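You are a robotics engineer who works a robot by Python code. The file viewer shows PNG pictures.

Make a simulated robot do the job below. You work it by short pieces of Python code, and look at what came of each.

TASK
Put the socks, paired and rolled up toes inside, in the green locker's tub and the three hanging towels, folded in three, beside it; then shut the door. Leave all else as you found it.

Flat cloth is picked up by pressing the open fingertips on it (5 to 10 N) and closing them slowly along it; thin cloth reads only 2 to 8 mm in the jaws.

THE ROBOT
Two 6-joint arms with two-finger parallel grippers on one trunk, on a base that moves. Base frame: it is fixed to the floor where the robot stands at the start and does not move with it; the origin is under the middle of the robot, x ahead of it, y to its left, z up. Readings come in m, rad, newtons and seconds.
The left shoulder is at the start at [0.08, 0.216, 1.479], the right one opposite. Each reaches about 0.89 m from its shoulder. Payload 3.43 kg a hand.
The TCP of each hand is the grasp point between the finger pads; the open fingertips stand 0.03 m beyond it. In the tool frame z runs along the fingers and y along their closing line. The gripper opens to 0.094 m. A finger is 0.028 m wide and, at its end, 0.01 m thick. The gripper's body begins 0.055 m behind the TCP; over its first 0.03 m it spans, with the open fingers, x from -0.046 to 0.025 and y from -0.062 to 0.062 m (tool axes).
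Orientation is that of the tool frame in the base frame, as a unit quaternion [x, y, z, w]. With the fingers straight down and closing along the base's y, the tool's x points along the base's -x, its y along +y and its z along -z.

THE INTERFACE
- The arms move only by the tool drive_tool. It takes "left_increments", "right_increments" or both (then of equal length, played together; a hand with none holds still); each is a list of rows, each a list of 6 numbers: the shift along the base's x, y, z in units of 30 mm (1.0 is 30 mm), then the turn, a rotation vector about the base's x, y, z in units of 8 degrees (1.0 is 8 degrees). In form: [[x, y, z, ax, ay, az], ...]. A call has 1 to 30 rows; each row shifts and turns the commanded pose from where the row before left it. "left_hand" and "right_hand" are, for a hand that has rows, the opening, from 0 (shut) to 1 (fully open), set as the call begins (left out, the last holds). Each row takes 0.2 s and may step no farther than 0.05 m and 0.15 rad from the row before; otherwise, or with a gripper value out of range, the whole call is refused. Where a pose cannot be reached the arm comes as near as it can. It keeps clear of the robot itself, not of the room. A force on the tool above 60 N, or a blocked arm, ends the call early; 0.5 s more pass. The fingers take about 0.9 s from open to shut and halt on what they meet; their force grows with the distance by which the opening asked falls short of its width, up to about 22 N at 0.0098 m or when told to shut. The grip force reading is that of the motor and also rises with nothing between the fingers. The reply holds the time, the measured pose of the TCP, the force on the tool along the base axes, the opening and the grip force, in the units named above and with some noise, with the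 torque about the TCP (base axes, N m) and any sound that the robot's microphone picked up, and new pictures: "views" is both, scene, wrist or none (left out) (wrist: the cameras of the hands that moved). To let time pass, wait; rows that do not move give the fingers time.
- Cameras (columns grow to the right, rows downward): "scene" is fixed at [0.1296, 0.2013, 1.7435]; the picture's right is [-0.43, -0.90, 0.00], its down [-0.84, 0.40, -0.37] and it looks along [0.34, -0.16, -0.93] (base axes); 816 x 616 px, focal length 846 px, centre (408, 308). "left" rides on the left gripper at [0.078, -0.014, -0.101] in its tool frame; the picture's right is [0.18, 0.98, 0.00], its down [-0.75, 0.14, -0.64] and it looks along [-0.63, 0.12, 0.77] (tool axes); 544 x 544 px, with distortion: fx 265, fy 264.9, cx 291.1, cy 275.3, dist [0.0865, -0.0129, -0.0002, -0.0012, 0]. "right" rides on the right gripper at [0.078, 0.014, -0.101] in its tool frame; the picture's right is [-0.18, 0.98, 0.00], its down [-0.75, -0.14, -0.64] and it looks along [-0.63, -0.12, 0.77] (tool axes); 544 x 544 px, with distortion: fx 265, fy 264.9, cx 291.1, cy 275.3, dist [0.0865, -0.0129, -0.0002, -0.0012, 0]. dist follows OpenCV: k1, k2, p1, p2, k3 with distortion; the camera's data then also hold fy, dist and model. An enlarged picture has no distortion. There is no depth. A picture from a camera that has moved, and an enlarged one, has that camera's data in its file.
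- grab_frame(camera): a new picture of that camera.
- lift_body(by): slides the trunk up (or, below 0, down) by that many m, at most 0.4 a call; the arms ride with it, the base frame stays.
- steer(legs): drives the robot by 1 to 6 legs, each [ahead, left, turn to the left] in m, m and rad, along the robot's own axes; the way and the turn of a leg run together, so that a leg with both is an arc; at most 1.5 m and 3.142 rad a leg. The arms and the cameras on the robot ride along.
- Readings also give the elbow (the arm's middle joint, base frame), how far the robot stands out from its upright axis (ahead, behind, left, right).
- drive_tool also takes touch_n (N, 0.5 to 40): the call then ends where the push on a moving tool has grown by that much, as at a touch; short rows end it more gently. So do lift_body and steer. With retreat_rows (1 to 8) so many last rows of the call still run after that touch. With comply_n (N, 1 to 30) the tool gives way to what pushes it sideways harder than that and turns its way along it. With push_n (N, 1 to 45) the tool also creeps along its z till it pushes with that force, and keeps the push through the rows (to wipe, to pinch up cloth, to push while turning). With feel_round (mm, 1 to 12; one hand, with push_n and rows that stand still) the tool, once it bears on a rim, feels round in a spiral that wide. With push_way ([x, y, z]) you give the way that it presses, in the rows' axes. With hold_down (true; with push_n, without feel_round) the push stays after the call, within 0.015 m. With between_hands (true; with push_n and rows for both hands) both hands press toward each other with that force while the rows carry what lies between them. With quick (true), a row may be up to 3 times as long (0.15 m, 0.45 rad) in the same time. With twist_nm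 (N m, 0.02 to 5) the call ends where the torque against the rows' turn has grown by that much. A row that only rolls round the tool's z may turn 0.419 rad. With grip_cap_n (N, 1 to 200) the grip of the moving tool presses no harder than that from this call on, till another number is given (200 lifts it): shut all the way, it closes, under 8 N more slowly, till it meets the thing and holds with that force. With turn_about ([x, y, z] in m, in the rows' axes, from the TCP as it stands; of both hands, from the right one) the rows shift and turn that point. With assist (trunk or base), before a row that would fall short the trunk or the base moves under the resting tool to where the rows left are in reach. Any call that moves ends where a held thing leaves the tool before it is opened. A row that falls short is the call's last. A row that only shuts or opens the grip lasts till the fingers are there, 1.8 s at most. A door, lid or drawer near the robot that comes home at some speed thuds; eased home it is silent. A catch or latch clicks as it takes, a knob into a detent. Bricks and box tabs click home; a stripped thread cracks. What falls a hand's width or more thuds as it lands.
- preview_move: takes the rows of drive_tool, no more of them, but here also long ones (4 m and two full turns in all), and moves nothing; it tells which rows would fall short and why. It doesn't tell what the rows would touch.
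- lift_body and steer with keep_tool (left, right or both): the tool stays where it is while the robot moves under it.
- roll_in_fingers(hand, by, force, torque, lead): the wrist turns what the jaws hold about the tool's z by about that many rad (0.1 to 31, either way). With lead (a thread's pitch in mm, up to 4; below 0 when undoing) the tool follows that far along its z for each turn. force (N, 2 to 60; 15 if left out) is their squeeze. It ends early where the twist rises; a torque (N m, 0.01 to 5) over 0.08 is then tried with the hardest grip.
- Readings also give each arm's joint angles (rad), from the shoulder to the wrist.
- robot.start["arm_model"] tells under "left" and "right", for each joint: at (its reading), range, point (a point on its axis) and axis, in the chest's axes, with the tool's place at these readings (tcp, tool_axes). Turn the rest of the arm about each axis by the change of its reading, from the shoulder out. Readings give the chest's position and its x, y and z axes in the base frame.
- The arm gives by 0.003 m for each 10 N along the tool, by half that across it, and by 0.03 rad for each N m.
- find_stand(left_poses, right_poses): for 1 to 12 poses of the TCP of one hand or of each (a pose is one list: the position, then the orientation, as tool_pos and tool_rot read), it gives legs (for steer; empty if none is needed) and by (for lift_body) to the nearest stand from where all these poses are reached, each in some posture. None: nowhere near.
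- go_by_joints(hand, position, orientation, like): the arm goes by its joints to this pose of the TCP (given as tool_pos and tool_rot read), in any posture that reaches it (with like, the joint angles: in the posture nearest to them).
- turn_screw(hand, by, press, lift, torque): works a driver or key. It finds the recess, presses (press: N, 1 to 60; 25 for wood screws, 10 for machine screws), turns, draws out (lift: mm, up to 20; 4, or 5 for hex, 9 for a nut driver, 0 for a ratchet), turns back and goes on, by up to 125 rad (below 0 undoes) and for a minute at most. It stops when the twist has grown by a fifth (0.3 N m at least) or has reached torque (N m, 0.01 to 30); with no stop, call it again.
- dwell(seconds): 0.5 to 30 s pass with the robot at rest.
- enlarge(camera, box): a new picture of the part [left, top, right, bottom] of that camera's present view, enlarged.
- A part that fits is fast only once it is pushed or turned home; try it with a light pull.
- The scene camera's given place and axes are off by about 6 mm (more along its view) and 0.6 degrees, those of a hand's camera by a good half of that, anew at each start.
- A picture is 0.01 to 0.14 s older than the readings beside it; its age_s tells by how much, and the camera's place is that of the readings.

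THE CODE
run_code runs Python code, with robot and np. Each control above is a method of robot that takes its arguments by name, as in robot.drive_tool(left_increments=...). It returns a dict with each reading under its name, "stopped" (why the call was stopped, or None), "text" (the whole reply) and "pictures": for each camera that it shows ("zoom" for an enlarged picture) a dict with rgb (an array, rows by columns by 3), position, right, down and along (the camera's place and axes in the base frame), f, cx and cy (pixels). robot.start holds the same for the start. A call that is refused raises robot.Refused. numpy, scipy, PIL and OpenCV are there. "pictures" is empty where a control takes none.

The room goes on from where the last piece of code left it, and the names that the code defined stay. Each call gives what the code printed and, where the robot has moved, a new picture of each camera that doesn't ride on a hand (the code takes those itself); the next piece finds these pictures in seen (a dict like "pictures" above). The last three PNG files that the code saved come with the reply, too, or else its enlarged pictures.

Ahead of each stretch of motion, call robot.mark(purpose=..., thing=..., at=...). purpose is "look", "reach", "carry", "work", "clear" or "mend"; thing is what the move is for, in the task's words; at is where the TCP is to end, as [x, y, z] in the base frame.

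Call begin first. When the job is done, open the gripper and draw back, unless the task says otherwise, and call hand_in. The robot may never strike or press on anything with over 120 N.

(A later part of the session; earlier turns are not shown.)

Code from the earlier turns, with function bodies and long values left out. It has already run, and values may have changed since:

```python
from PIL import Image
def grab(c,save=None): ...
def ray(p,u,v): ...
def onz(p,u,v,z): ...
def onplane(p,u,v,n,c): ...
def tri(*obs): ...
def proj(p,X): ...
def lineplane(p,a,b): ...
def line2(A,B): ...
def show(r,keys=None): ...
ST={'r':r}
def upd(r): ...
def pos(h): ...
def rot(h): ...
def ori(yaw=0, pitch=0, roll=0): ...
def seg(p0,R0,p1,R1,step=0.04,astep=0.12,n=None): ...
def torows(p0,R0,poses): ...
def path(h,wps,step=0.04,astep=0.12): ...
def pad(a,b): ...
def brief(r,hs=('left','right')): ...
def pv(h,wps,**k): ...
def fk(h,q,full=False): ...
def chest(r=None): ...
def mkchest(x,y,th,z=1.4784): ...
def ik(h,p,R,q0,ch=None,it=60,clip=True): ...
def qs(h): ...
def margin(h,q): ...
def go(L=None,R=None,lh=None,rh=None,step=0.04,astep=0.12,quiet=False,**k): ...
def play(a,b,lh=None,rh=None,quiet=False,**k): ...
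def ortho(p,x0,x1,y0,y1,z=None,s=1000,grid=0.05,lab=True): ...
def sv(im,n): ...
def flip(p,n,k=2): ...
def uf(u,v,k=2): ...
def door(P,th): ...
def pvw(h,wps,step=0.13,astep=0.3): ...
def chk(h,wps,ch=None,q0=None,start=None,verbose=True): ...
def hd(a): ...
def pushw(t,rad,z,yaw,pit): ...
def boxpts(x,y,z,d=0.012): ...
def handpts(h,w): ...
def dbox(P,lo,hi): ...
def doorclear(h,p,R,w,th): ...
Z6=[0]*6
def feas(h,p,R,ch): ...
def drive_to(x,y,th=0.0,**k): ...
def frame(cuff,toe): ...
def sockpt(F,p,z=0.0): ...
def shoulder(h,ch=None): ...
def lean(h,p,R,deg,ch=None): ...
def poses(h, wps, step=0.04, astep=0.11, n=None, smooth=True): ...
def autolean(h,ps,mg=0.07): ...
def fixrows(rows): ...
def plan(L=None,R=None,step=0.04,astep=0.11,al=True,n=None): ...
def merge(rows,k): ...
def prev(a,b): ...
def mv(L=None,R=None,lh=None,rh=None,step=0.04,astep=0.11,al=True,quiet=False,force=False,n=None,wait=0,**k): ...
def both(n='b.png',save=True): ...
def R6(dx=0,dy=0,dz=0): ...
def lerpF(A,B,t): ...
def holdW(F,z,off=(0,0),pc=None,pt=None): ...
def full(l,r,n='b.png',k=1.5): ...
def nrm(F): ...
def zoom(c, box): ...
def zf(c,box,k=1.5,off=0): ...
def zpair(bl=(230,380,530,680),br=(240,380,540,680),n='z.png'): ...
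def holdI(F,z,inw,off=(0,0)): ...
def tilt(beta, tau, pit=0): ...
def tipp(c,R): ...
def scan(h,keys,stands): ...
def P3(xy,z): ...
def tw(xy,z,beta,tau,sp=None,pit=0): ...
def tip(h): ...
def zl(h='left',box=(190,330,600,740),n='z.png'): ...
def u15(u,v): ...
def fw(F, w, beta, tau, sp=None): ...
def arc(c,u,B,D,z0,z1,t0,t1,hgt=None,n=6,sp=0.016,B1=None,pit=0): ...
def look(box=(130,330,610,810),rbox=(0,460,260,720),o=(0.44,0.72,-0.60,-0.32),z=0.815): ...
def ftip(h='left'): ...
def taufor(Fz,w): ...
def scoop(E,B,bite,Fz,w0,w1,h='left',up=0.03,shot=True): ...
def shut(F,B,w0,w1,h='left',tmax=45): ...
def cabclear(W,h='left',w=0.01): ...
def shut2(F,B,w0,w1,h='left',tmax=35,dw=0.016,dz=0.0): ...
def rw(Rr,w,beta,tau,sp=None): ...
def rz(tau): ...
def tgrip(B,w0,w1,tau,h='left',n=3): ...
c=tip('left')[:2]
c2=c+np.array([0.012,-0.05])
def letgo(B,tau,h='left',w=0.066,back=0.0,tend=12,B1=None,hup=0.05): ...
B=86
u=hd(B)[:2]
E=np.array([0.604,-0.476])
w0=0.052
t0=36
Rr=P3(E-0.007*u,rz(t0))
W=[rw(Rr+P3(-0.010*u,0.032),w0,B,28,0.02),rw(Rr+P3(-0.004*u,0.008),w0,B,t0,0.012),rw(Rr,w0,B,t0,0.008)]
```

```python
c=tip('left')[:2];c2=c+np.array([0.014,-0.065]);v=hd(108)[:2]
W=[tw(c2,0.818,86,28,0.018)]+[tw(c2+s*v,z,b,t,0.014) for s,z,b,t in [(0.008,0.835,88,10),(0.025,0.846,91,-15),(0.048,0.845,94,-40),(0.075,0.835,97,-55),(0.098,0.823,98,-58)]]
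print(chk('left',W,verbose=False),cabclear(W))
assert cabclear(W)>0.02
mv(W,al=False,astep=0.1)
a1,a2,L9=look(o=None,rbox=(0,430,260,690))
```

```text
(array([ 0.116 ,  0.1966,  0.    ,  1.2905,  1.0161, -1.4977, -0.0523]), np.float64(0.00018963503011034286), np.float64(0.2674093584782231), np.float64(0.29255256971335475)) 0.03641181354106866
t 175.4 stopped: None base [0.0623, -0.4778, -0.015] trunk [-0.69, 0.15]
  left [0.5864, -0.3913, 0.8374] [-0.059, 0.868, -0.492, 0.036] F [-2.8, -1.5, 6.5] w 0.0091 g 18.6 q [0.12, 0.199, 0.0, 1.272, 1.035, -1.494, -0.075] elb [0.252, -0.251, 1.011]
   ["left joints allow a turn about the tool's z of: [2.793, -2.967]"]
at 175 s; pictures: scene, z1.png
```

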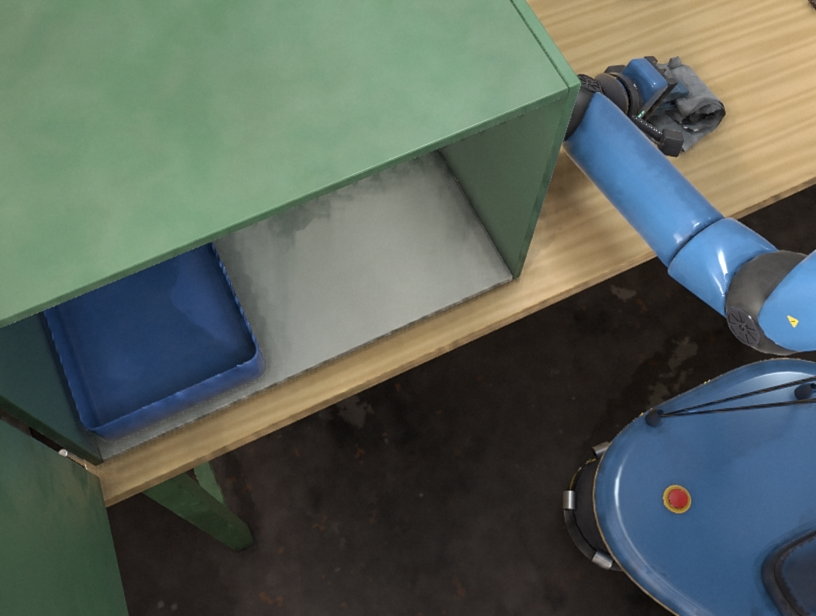

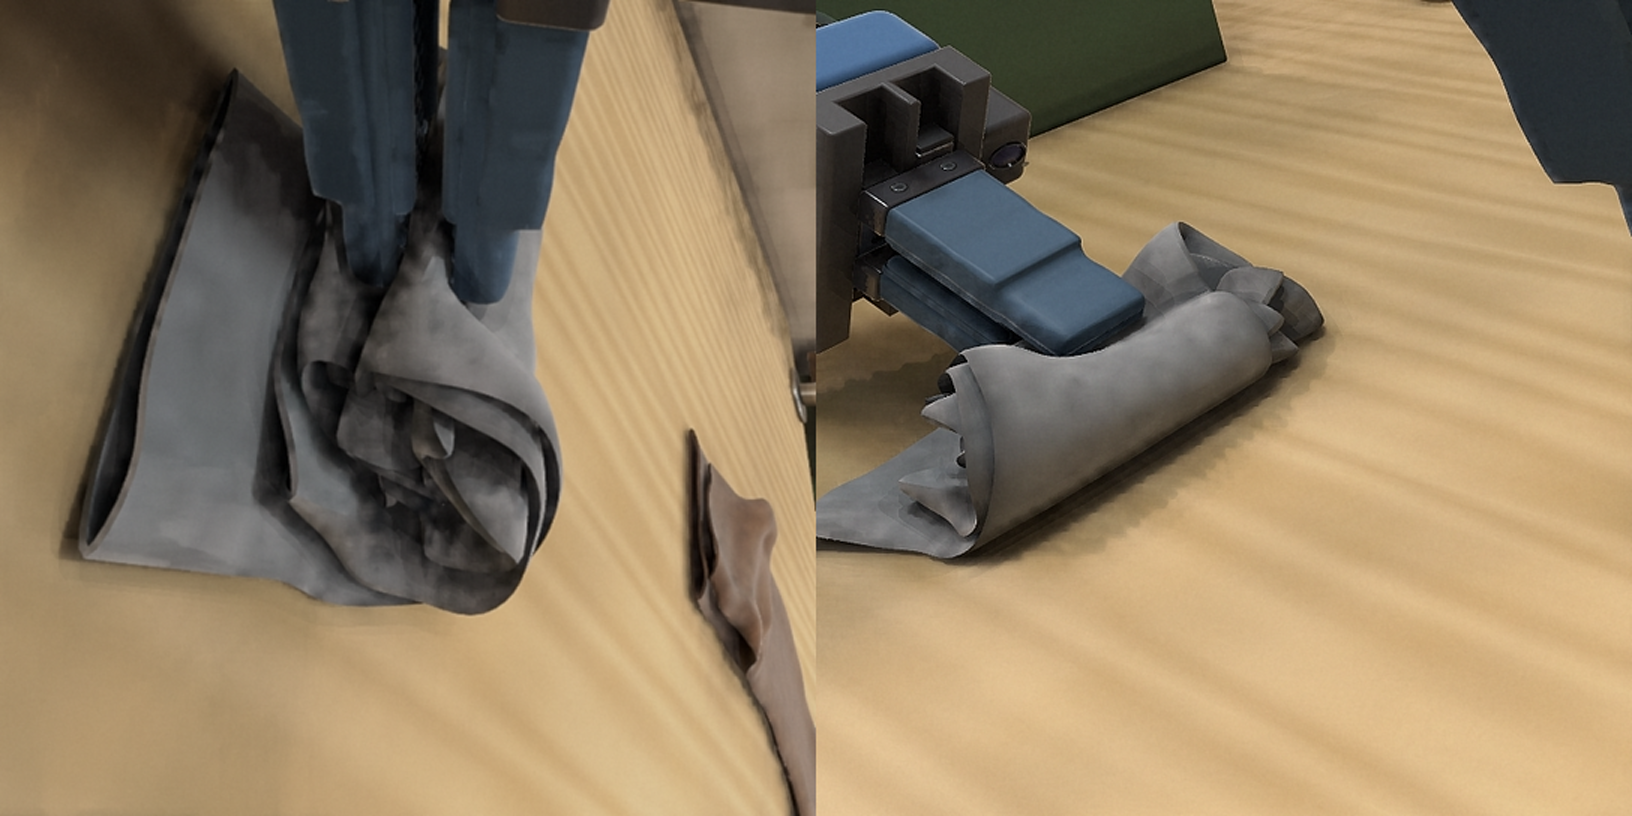

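```python
B=98;u=hd(B)[:2];Ff=ftip();print(Ff)
W=[fw(Ff+P3(0.012*u,0.003),0.02,B,-55,0.01),fw(Ff+P3(0.030*u,-0.002),0.026,B,-48,0.01)]
print(cabclear(W,w=0.026))
mv(W,lh=0.026/0.094,al=False)
a1,a2,L9=look(o=None,rbox=(0,430,260,690))
```

```text
[ 0.5897 -0.4145  0.8181]
0.03378095221428405
t 176.6 stopped: None base [0.0622, -0.4778, -0.015] trunk [-0.69, 0.15]
  left [0.5834, -0.3702, 0.8444] [-0.065, 0.914, -0.4, 0.026] F [-3.8, -0.3, 0.4] w 0.0262 g 0.3 q [0.112, 0.183, 0.0, 1.424, 0.826, -1.569, 0.056] elb [0.246, -0.253, 1.009]
   ["left joints allow a turn about the tool's z of: [2.967, -2.793]"]
at 177 s; pictures: scene, z1.png
```

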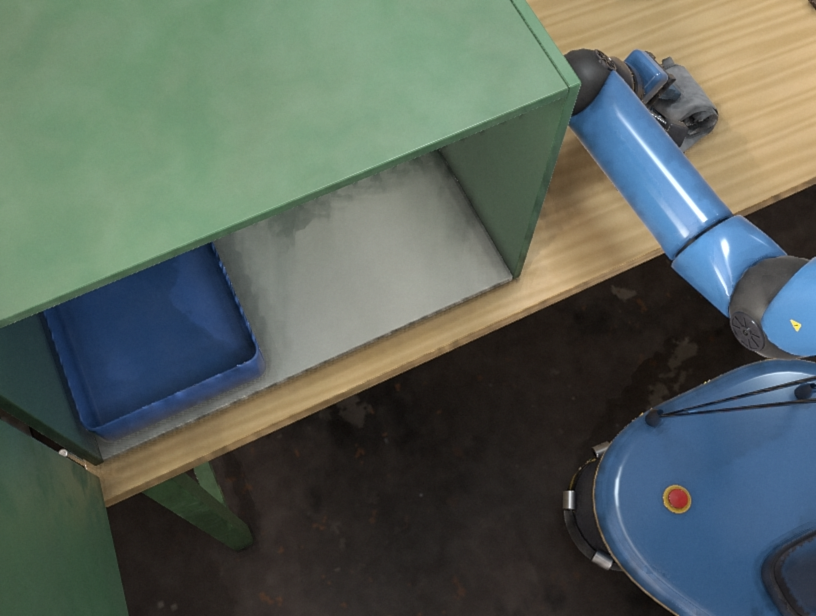

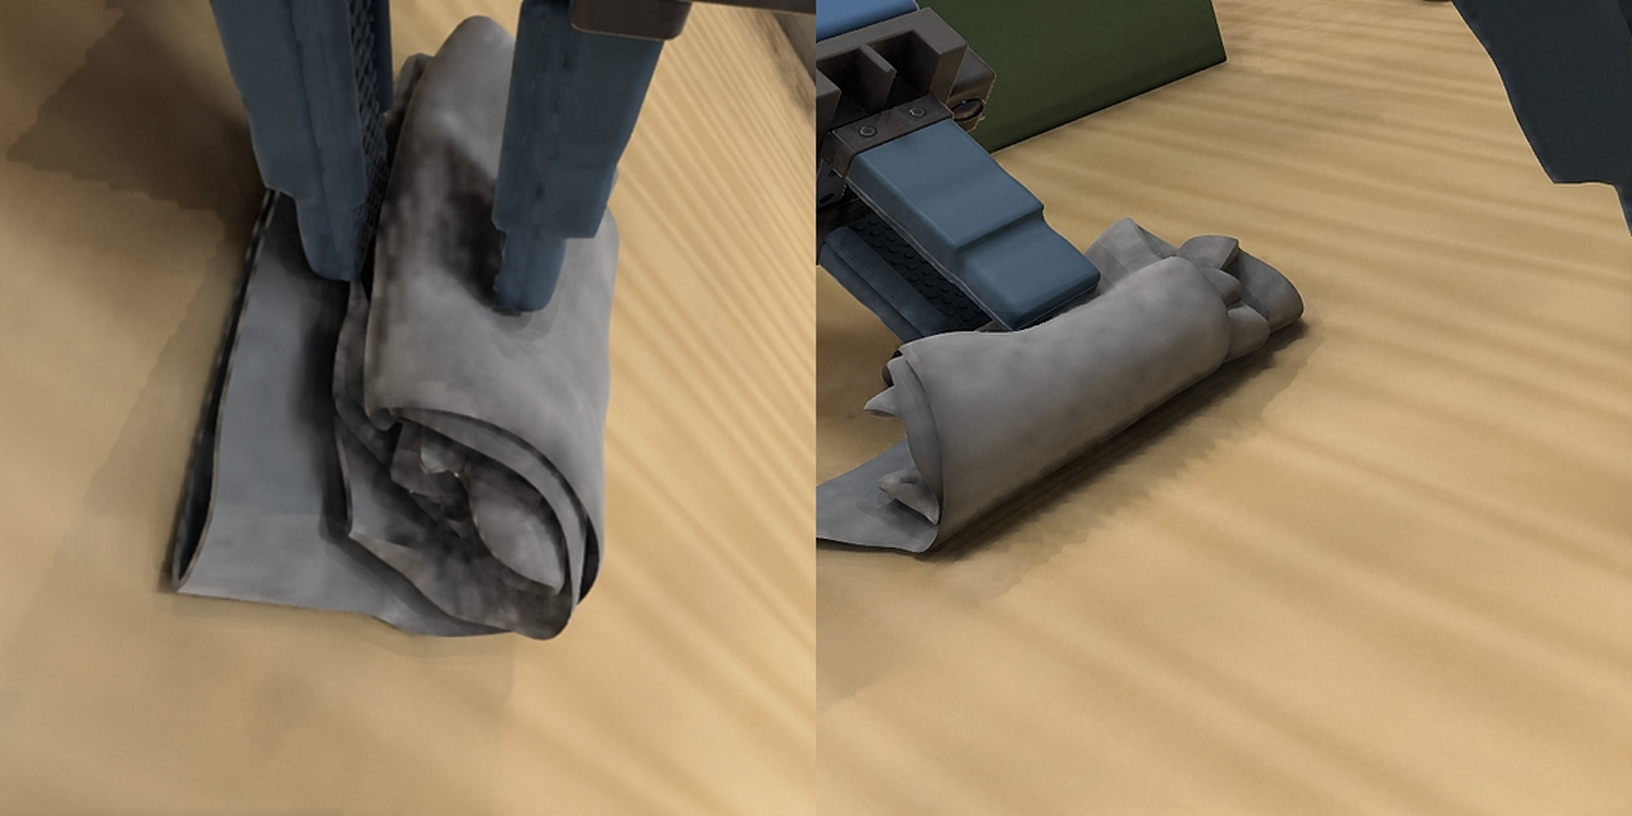

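```python
def rtip(h='left'): return tip(h)-ST['r'][h+'_gripper_width']/2*rot(h).apply([0,1,0])
Rr=rtip();print(Rr)
W=[rw(Rr+P3(0.002*u,-0.002),0.026,B,-30,0.01),rw(Rr+P3(0.014*u,-0.006),0.026,B,-10,0.008),rw(Rr+P3(0.038*u,-0.010),0.026,B,10,0.008)]
print(cabclear(W,w=0.026))
mv(W,al=False,astep=0.1)
a1,a2,L9=look(o=None,rbox=(0,430,260,690))
```

```text
[ 0.5877 -0.4008  0.8337]
0.08722134860345578
t 179.0 stopped: None base [0.0623, -0.4778, -0.015] trunk [-0.69, 0.15]
  left [0.5813, -0.3566, 0.8546] [-0.072, 0.994, 0.085, -0.004] F [2.5, -0.5, -2.3] w 0.0261 g 0.1 q [-0.271, 0.297, 0.0, 1.496, -0.164, -1.857, 0.386] elb [0.28, -0.303, 1.023]
   ["left joints allow a turn about the tool's z of: [3.316, -2.618]"]
at 179 s; pictures: scene, z1.png
```

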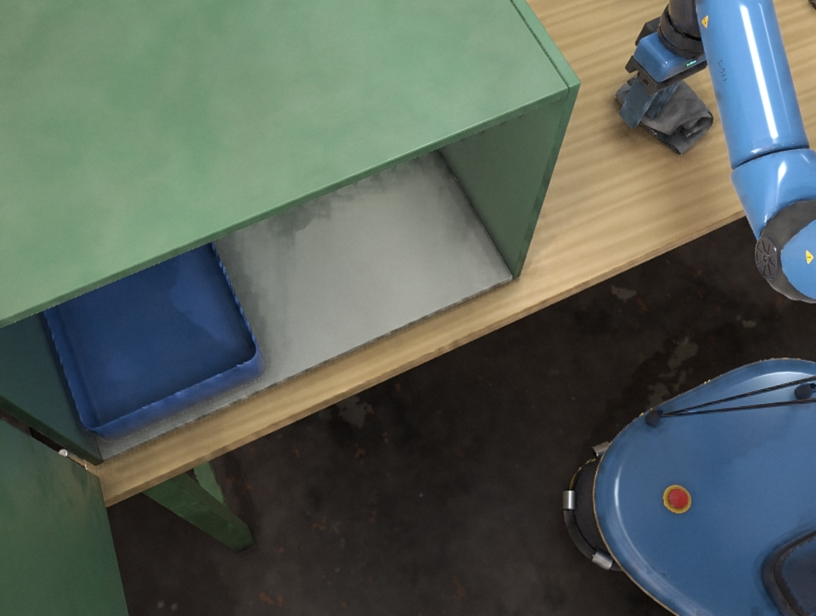

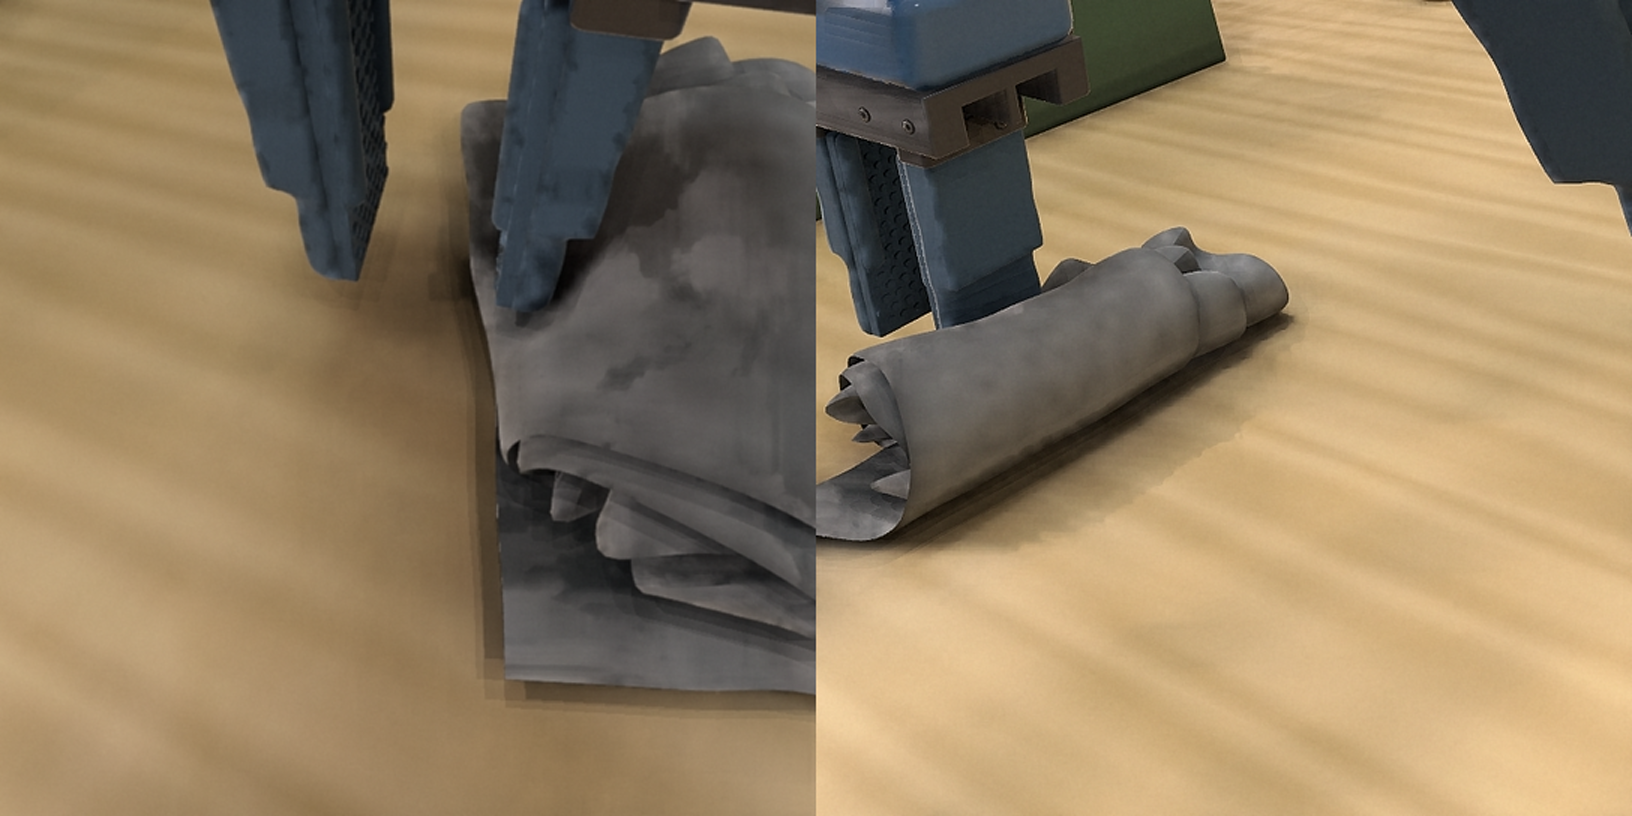

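```python
c=tip('left')[:2]
robot.mark(purpose='clear',thing='the rolled grey socks',at=[0.585,-0.41,0.92])
mv([tw(c+0.004*u,0.845,B,8,0.012),tw(c-0.01*u,0.875,B,4,0.02),tw(c-0.055*u,0.885,B-6,2,0.02)],lh=0.6,al=True)
a1,a2,L9=look(rbox=(0,430,260,690),o=(0.48,0.72,-0.52,-0.28),z=0.82)
```

```text
left ends leaning by 4.0
t 180.8 stopped: None base [0.0623, -0.4778, -0.015] trunk [-0.69, 0.15]
  left [0.5889, -0.4069, 0.9153] [-0.015, 0.999, 0.008, 0.03] F [0.1, 0.3, -2.1] w 0.0561 g 0.1 q [-0.318, 0.326, 0.0, 1.655, -0.038, -1.932, 0.346] elb [0.287, -0.312, 1.027]
   ["left joints allow a turn about the tool's z of: [3.316, -2.618]"]
at 181 s; pictures: scene, z1.png, o1.png
```

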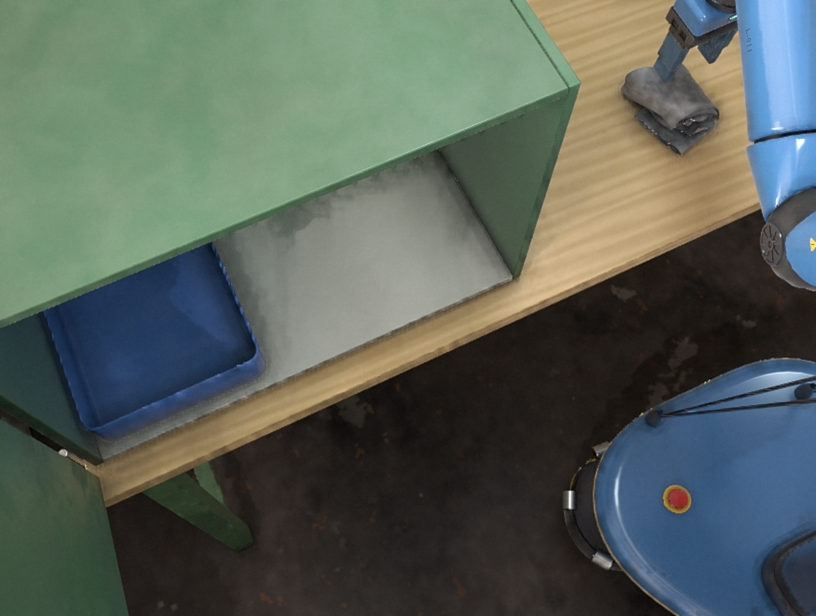

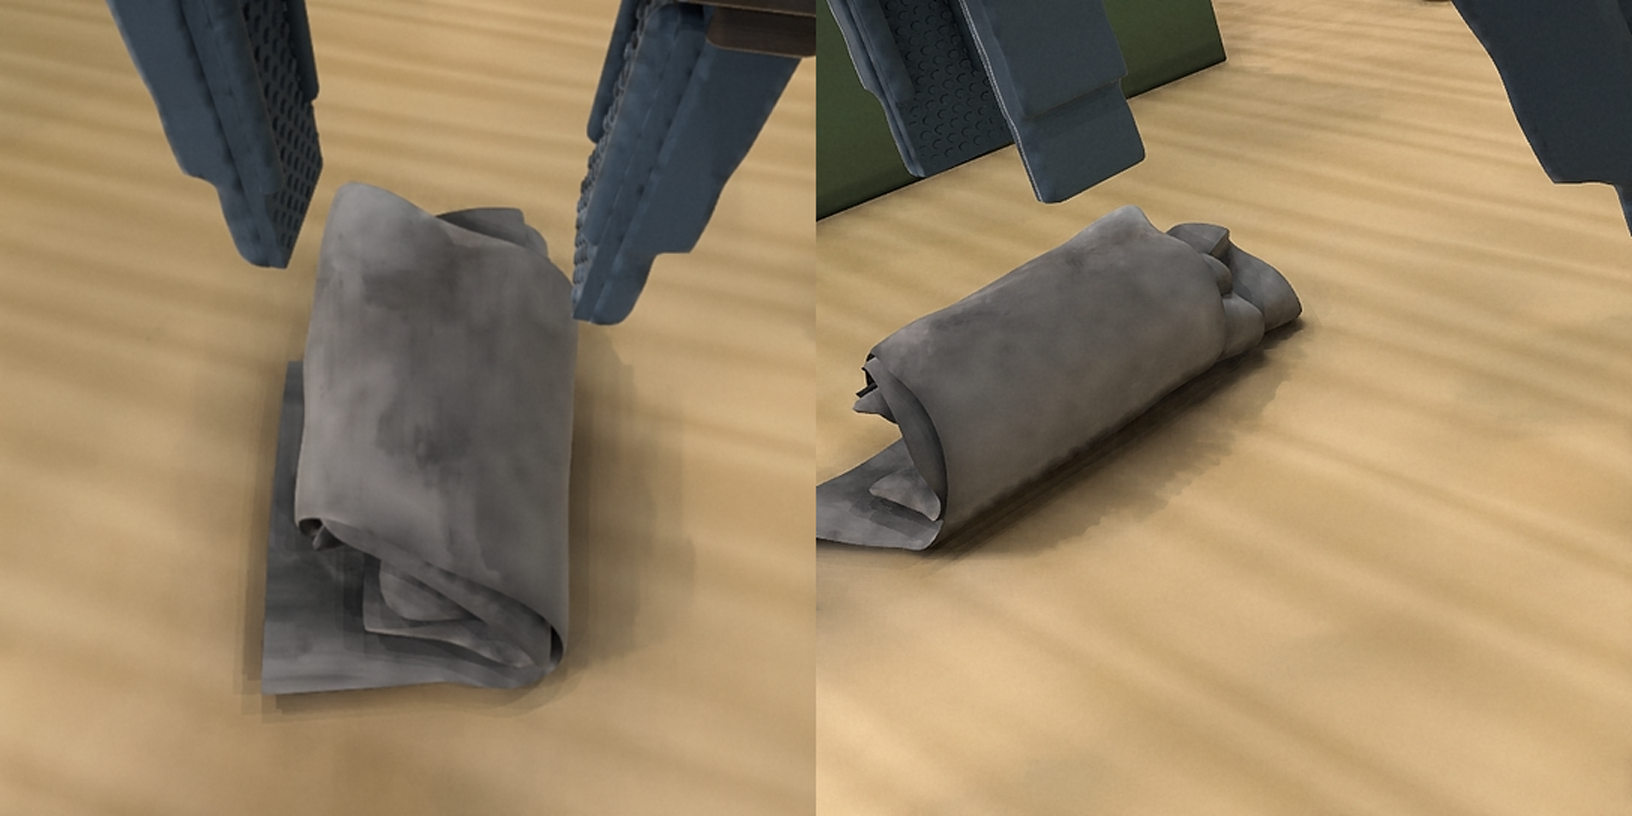

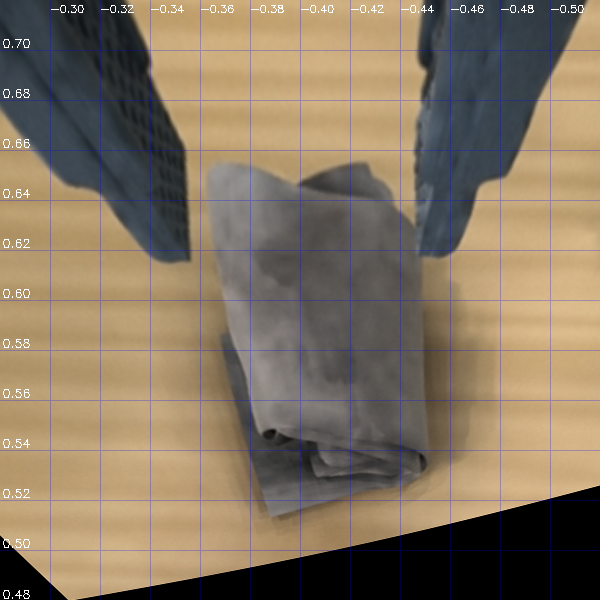

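```python
keys=[([.47,-1.01,.81],36),([.55,-.955,.81],36),([.62,-.90,.81],62),([.645,-.82,.81],90),([.645,-.75,.81],90)]
scan('left',keys,[(0.06,-0.91,1.358),(0.08,-0.91,1.358),(0.08,-0.88,1.358),(0.10,-0.93,1.358)])
```

```text
left 0.06 -0.91 1.358 [[20, -60], [50, -45], [55, -45], [40, -65], [50, -60]]
left 0.08 -0.91 1.358 [[15, -65], [45, -50], [60, -55], [45, -70], [55, -65]]
left 0.08 -0.88 1.358 [[10, -60], [40, -45], [55, -50], [40, -70], [50, -70]]
left 0.1 -0.93 1.358 [[20, -70], [45, -55], [70, -60], [55, -70], [60, -70]]
at 181 s; pictures: none, as the robot has not moved
```

```python
robot.mark(purpose='reach',thing='the toes of the brown socks',at=[0.48,-1.0,0.833])
drive_to(0.10,-0.93,th=-0.01)
Lb,Rb=both(save=False)
mv([tw([0.54,-0.965],0.875,42,0,0.03),tw([0.49,-0.995],0.85,37,2,0.02)],lh=0.45)
L9,R9=both(save=False);full(Lb,Rb)
sv(np.hstack([ortho(Lb,0.42,0.74,-1.06,-0.66,z=0.806,s=2200,grid=0.02),ortho(L9,0.42,0.74,-1.08,-0.78,z=0.806,s=2200,grid=0.02)]),'o1.png')
a1,a2,L9=look(rbox=(0,460,300,760),o=None)
```

```text
t 184.3 stopped: None base [0.0947, -0.9497, -0.011] trunk [-0.69, 0.15]
  left [0.6266, -0.8788, 0.9153] [-0.018, 0.999, 0.008, 0.03] F [-1.3, 0.4, -1.7] w 0.0561 g 0.0 q [-0.316, 0.326, 0.0, 1.656, -0.038, -1.932, 0.346] elb [0.325, -0.784, 1.027]
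  right [0.5379, -1.2731, 0.9984] [-0.284, 0.909, 0.089, 0.293] F [1.2, 1.3, 2.1] w 0.0513 g 0.0 q [0.574, 0.01, 0.0, 2.232, 0.607, -1.908, -0.883] elb [0.212, -1.19, 0.997]
t 187.2 stopped: None base [0.0946, -0.9496, -0.011] trunk [-0.69, 0.15]
  left [0.4889, -0.9951, 0.8801] [0.446, 0.895, 0.018, 0.009] F [-0.9, -1.7, -0.9] w 0.0421 g 0.0 q [-0.712, 0.15, 0.0, 1.787, -0.042, -1.93, -0.22] elb [0.249, -0.796, 1.006]
   ["left joints allow a turn about the tool's z of: [2.793, -3.142]"]
at 187 s; pictures: scene, b.png, o1.png, z1.png
```

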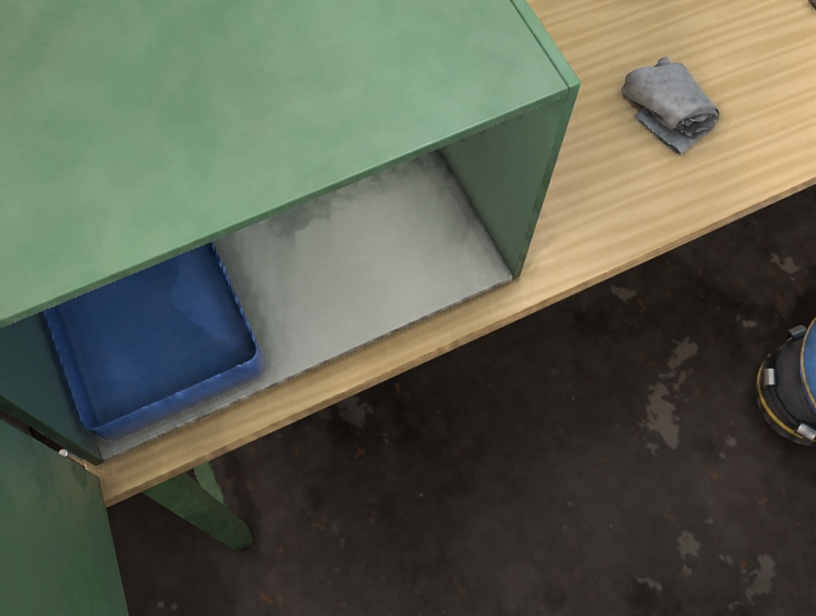

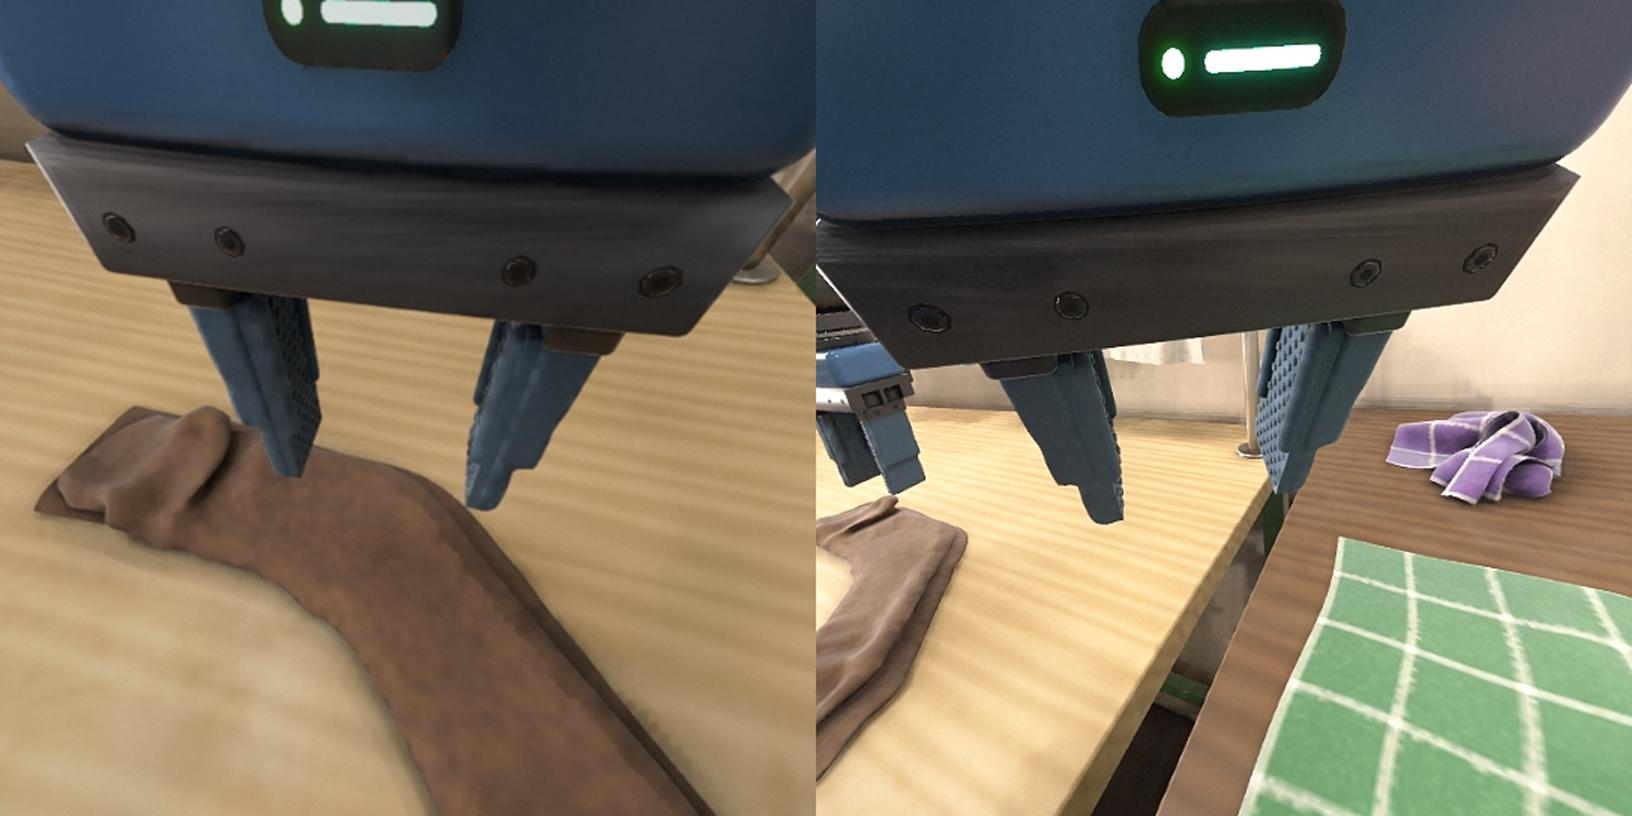

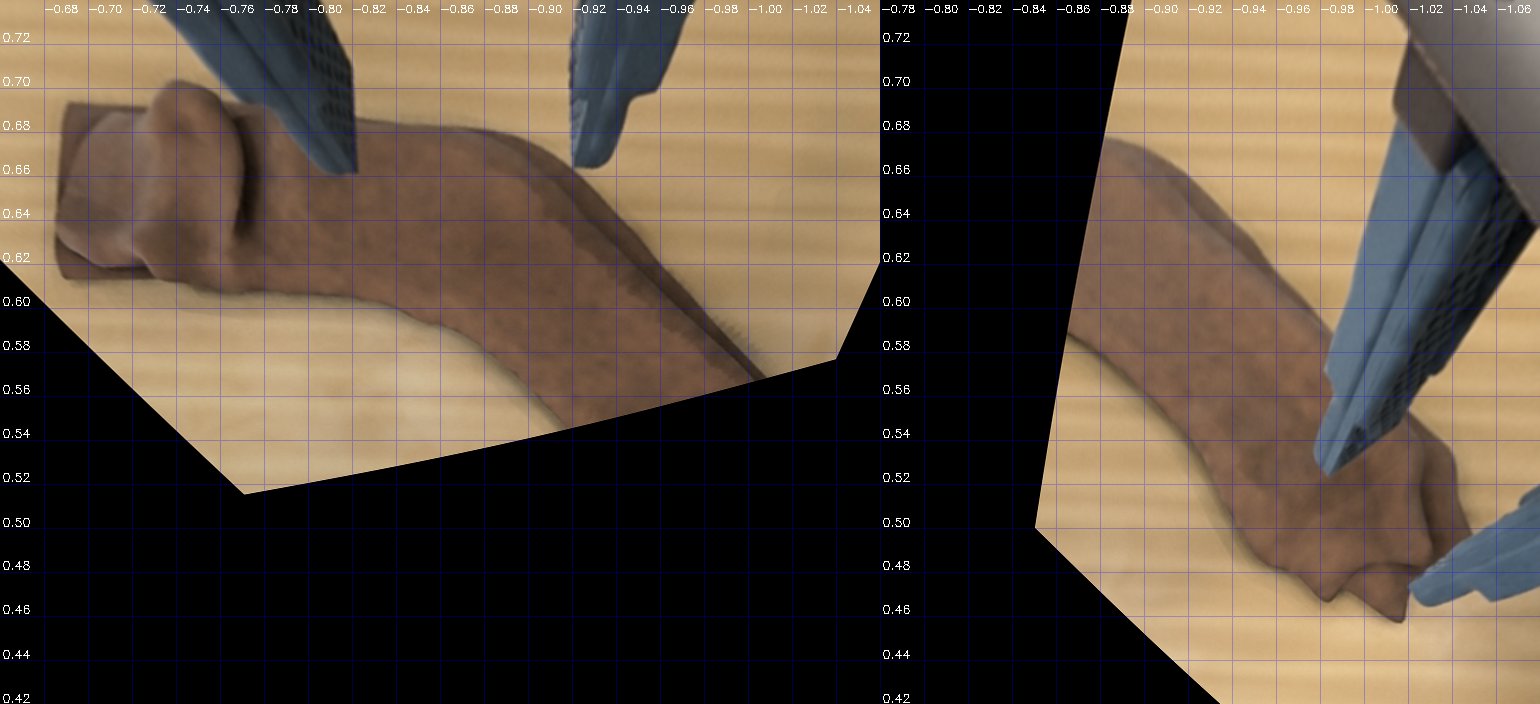

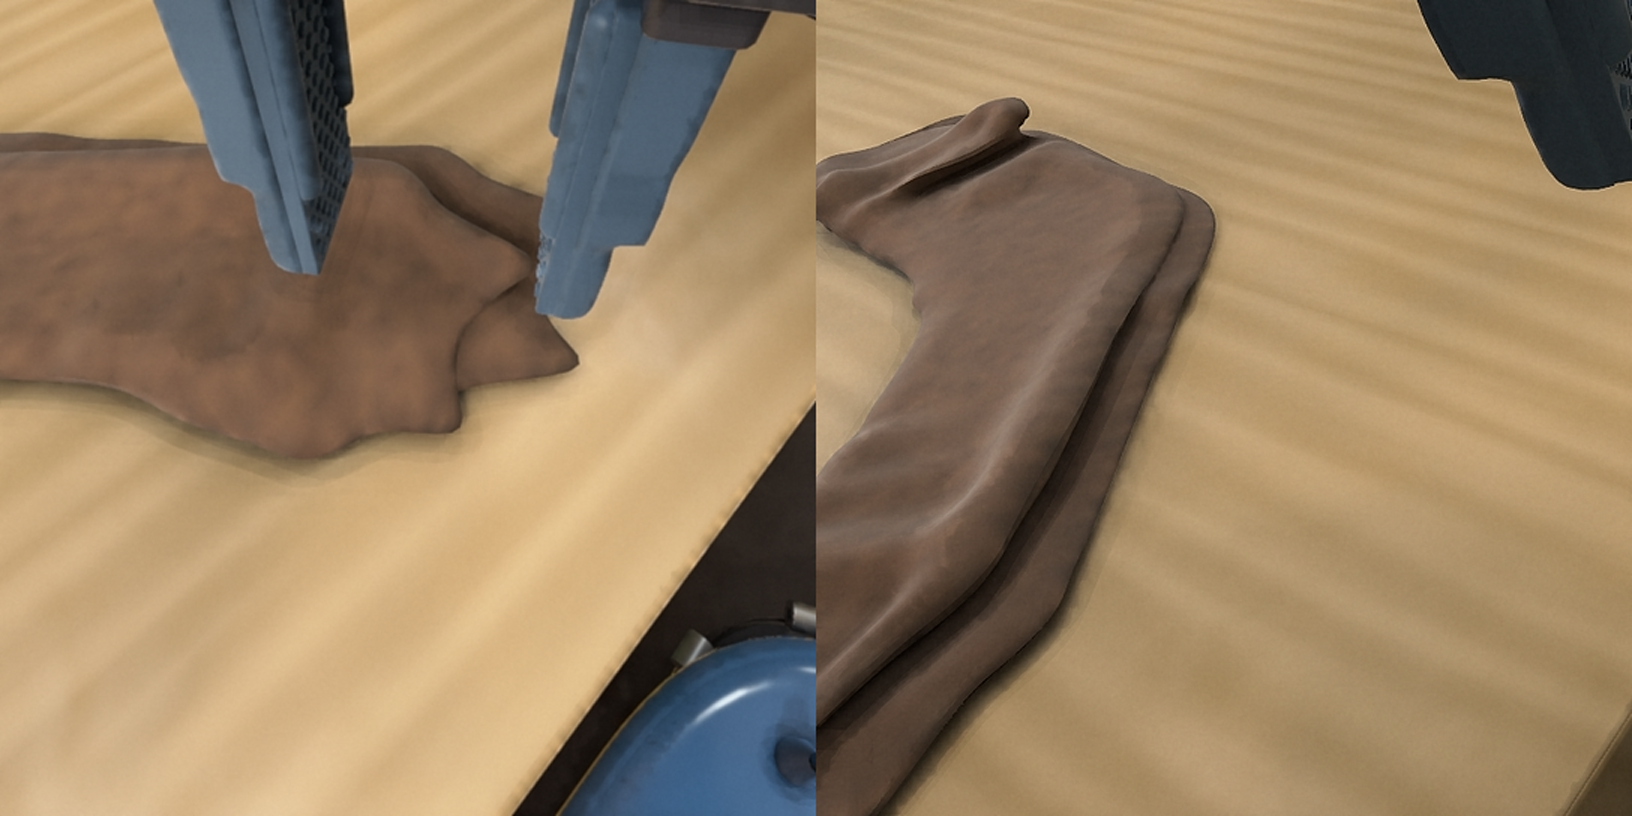

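```python
B=43;u=hd(B)[:2];F=P3([0.5005,-0.9935],0.8045);w0=0.054
t0=taufor(F[2],w0);print(t0)
mv([fw(F+[0,0,0.02],w0,B,t0,0.015),fw(F+[0,0,0.0012],w0,B,t0,0.008)],lh=w0/0.094,al=False,quiet=True)
play([Z6]*2,None,push_n=5)
a1,a2,L9=look(rbox=(0,560,260,816),o=None);Image.open('z1.png').save('z0.png')
F=ftip();print(F)
def shut3(F,B,w0,w1,h='left',tmax=35,dw=0.017):
    n=max(1,int(np.ceil((w0-w1)/dw)));F=np.array(F,float)
    for i in range(1,n+1):
        w=w0+(w1-w0)*i/n;ps=[fw(F,w,B,min(tmax,taufor(F[2],w)))]
        rows=torows(pos(h),rot(h),ps);k=fixrows(rows)[0];rows=[[x/k for x in rows[0]]]*k
        r=play(rows if h=='left' else None,rows if h=='right' else None,quiet=True,**{h[0]+'h':w/0.094})
        print('  w %.4f asked %.4f F'%(r[h+'_gripper_width'],w),r[h+'_ft_force'],'g',r[h+'_grip_force'])
        if r['stopped']: break
shut3(F,B,w0,0.005,tmax=14)
a1,a2,L9=look(rbox=(0,560,260,816),o=None)
```

```text
3.8225537292743277
t 189.1 stopped: None base [0.0946, -0.9495, -0.011] trunk [-0.69, 0.15]
  left [0.4801, -1.0133, 0.8323] [0.4, 0.916, 0.029, 0.014] F [-0.1, -1.4, 5.1] w 0.054 g 0.1 q [-0.771, 0.145, 0.0, 1.639, -0.065, -1.78, -0.058] elb [0.245, -0.7981, 1.006]
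   ["left joints allow a turn about the tool's z of: [2.793, -2.967]"]
[ 0.5013 -0.9937  0.8041]
  w 0.0286 asked 0.0377 F [-0.6, -0.8, 6.6] g 0.9
  w 0.0217 asked 0.0213 F [-3.3, -4.4, 5.7] g 0.1
  w 0.0060 asked 0.0050 F [-0.7, -2.1, 5.5] g 3.2
at 193 s; pictures: scene, z0.png, z1.png
```

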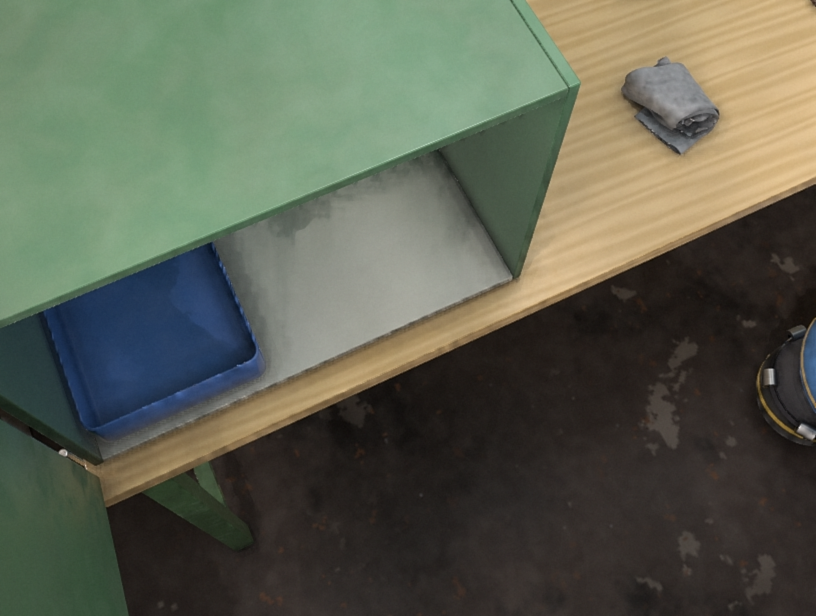

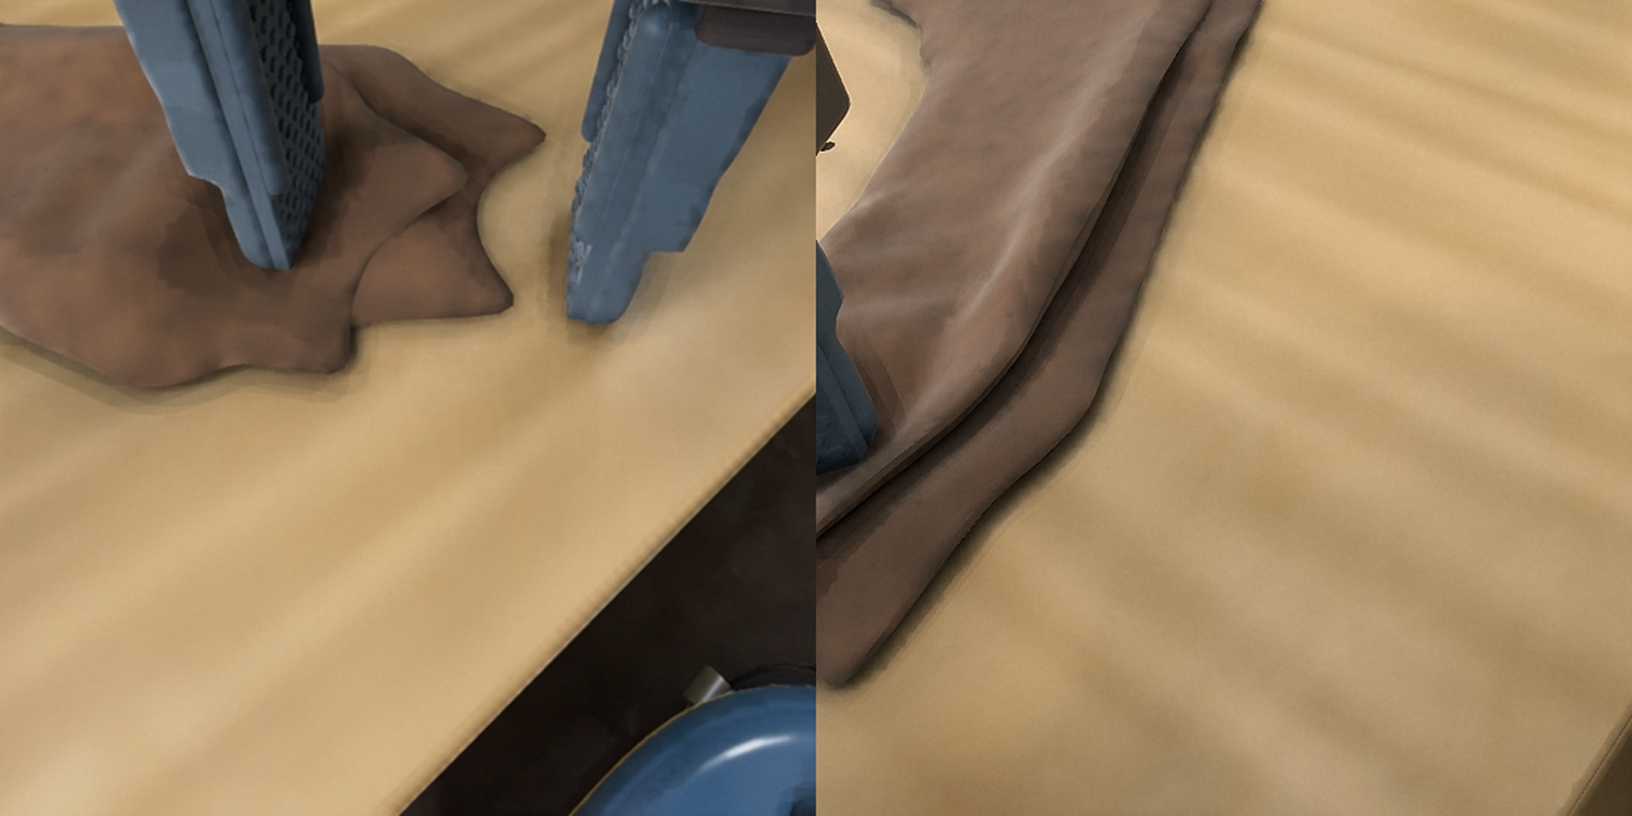

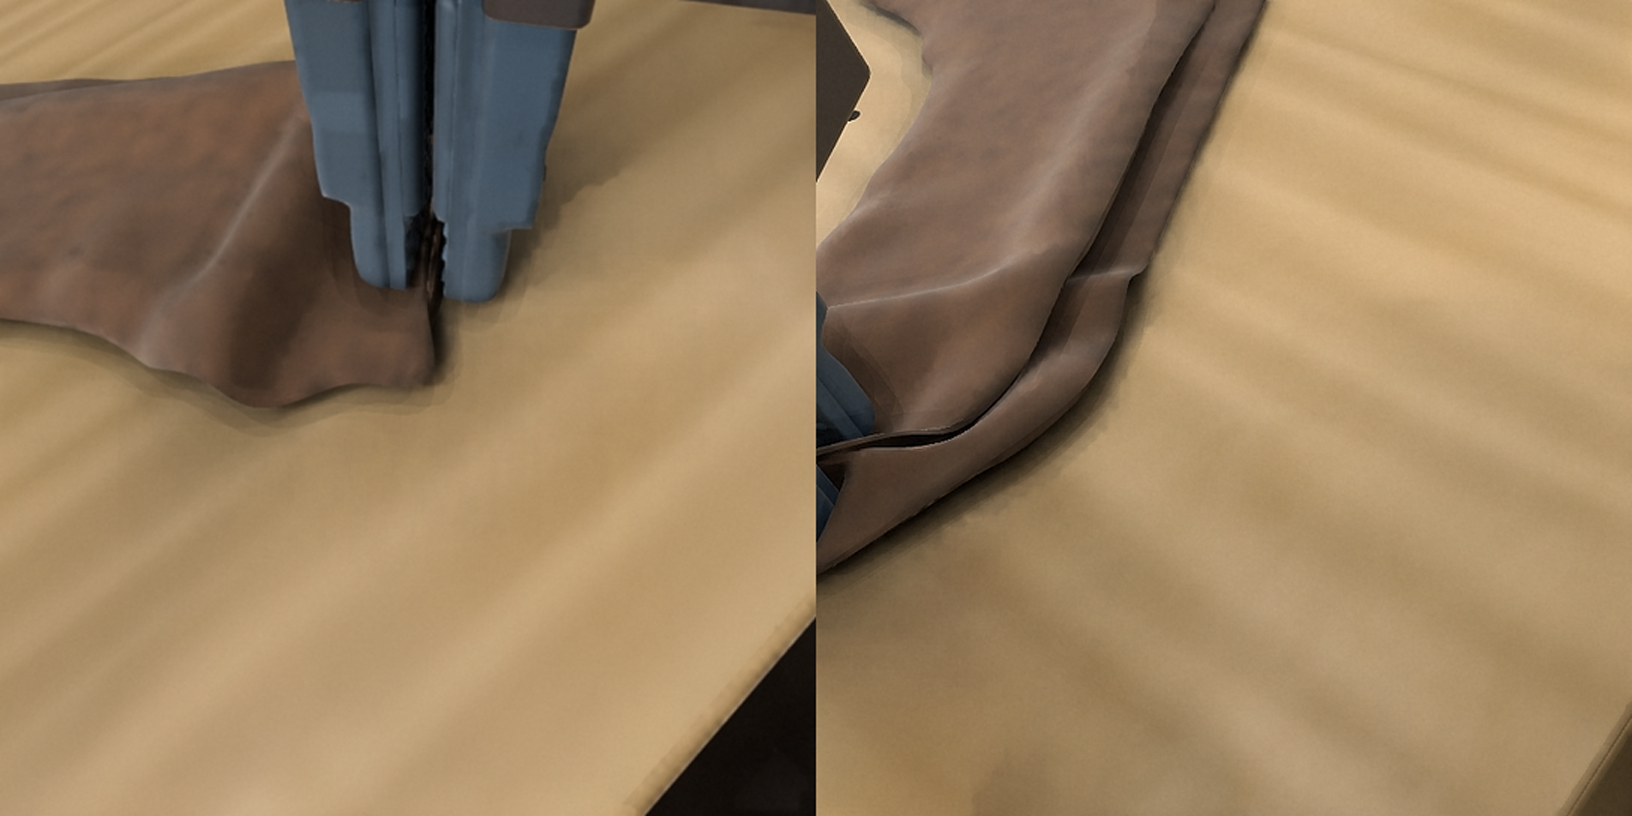

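```python
c=tip('left')[:2];print(tip('left'))
W=arc(c,u,B,0.105,0.804,0.820,14,-48,hgt=0.046,n=7)
print(chk('left',W,verbose=False))
robot.mark(purpose='work',thing='the brown socks (roll them up from the toes)',at=list(W[-1][0]))
mv(W,lh=0.001/0.094,al=False,astep=0.1,wait=2)
a1,a2,L9=look(o=None,rbox=(0,490,260,750))
```

```text
[ 0.4998 -0.9946  0.8033]
(array([-0.1211,  0.5552,  0.    ,  0.8348,  0.6568, -1.9245, -0.6302]), np.float64(5.066483060434086e-05), np.float64(0.006627282780953703), np.float64(0.211601908515006))
t 200.9 stopped: None base [0.0947, -0.9496, -0.011] trunk [-0.69, 0.15]
  left [0.5929, -0.9067, 0.837] [0.361, 0.84, -0.371, -0.163] F [-4.2, -2.4, -1.4] w 0.0039 g 21.8 q [-0.12, 0.55, 0.0, 0.838, 0.653, -1.92, -0.625] elb [0.401, -0.764, 1.069]
   ["left joints allow a turn about the tool's z of: [2.269, -3.491]"]
at 201 s; pictures: scene, z1.png
```

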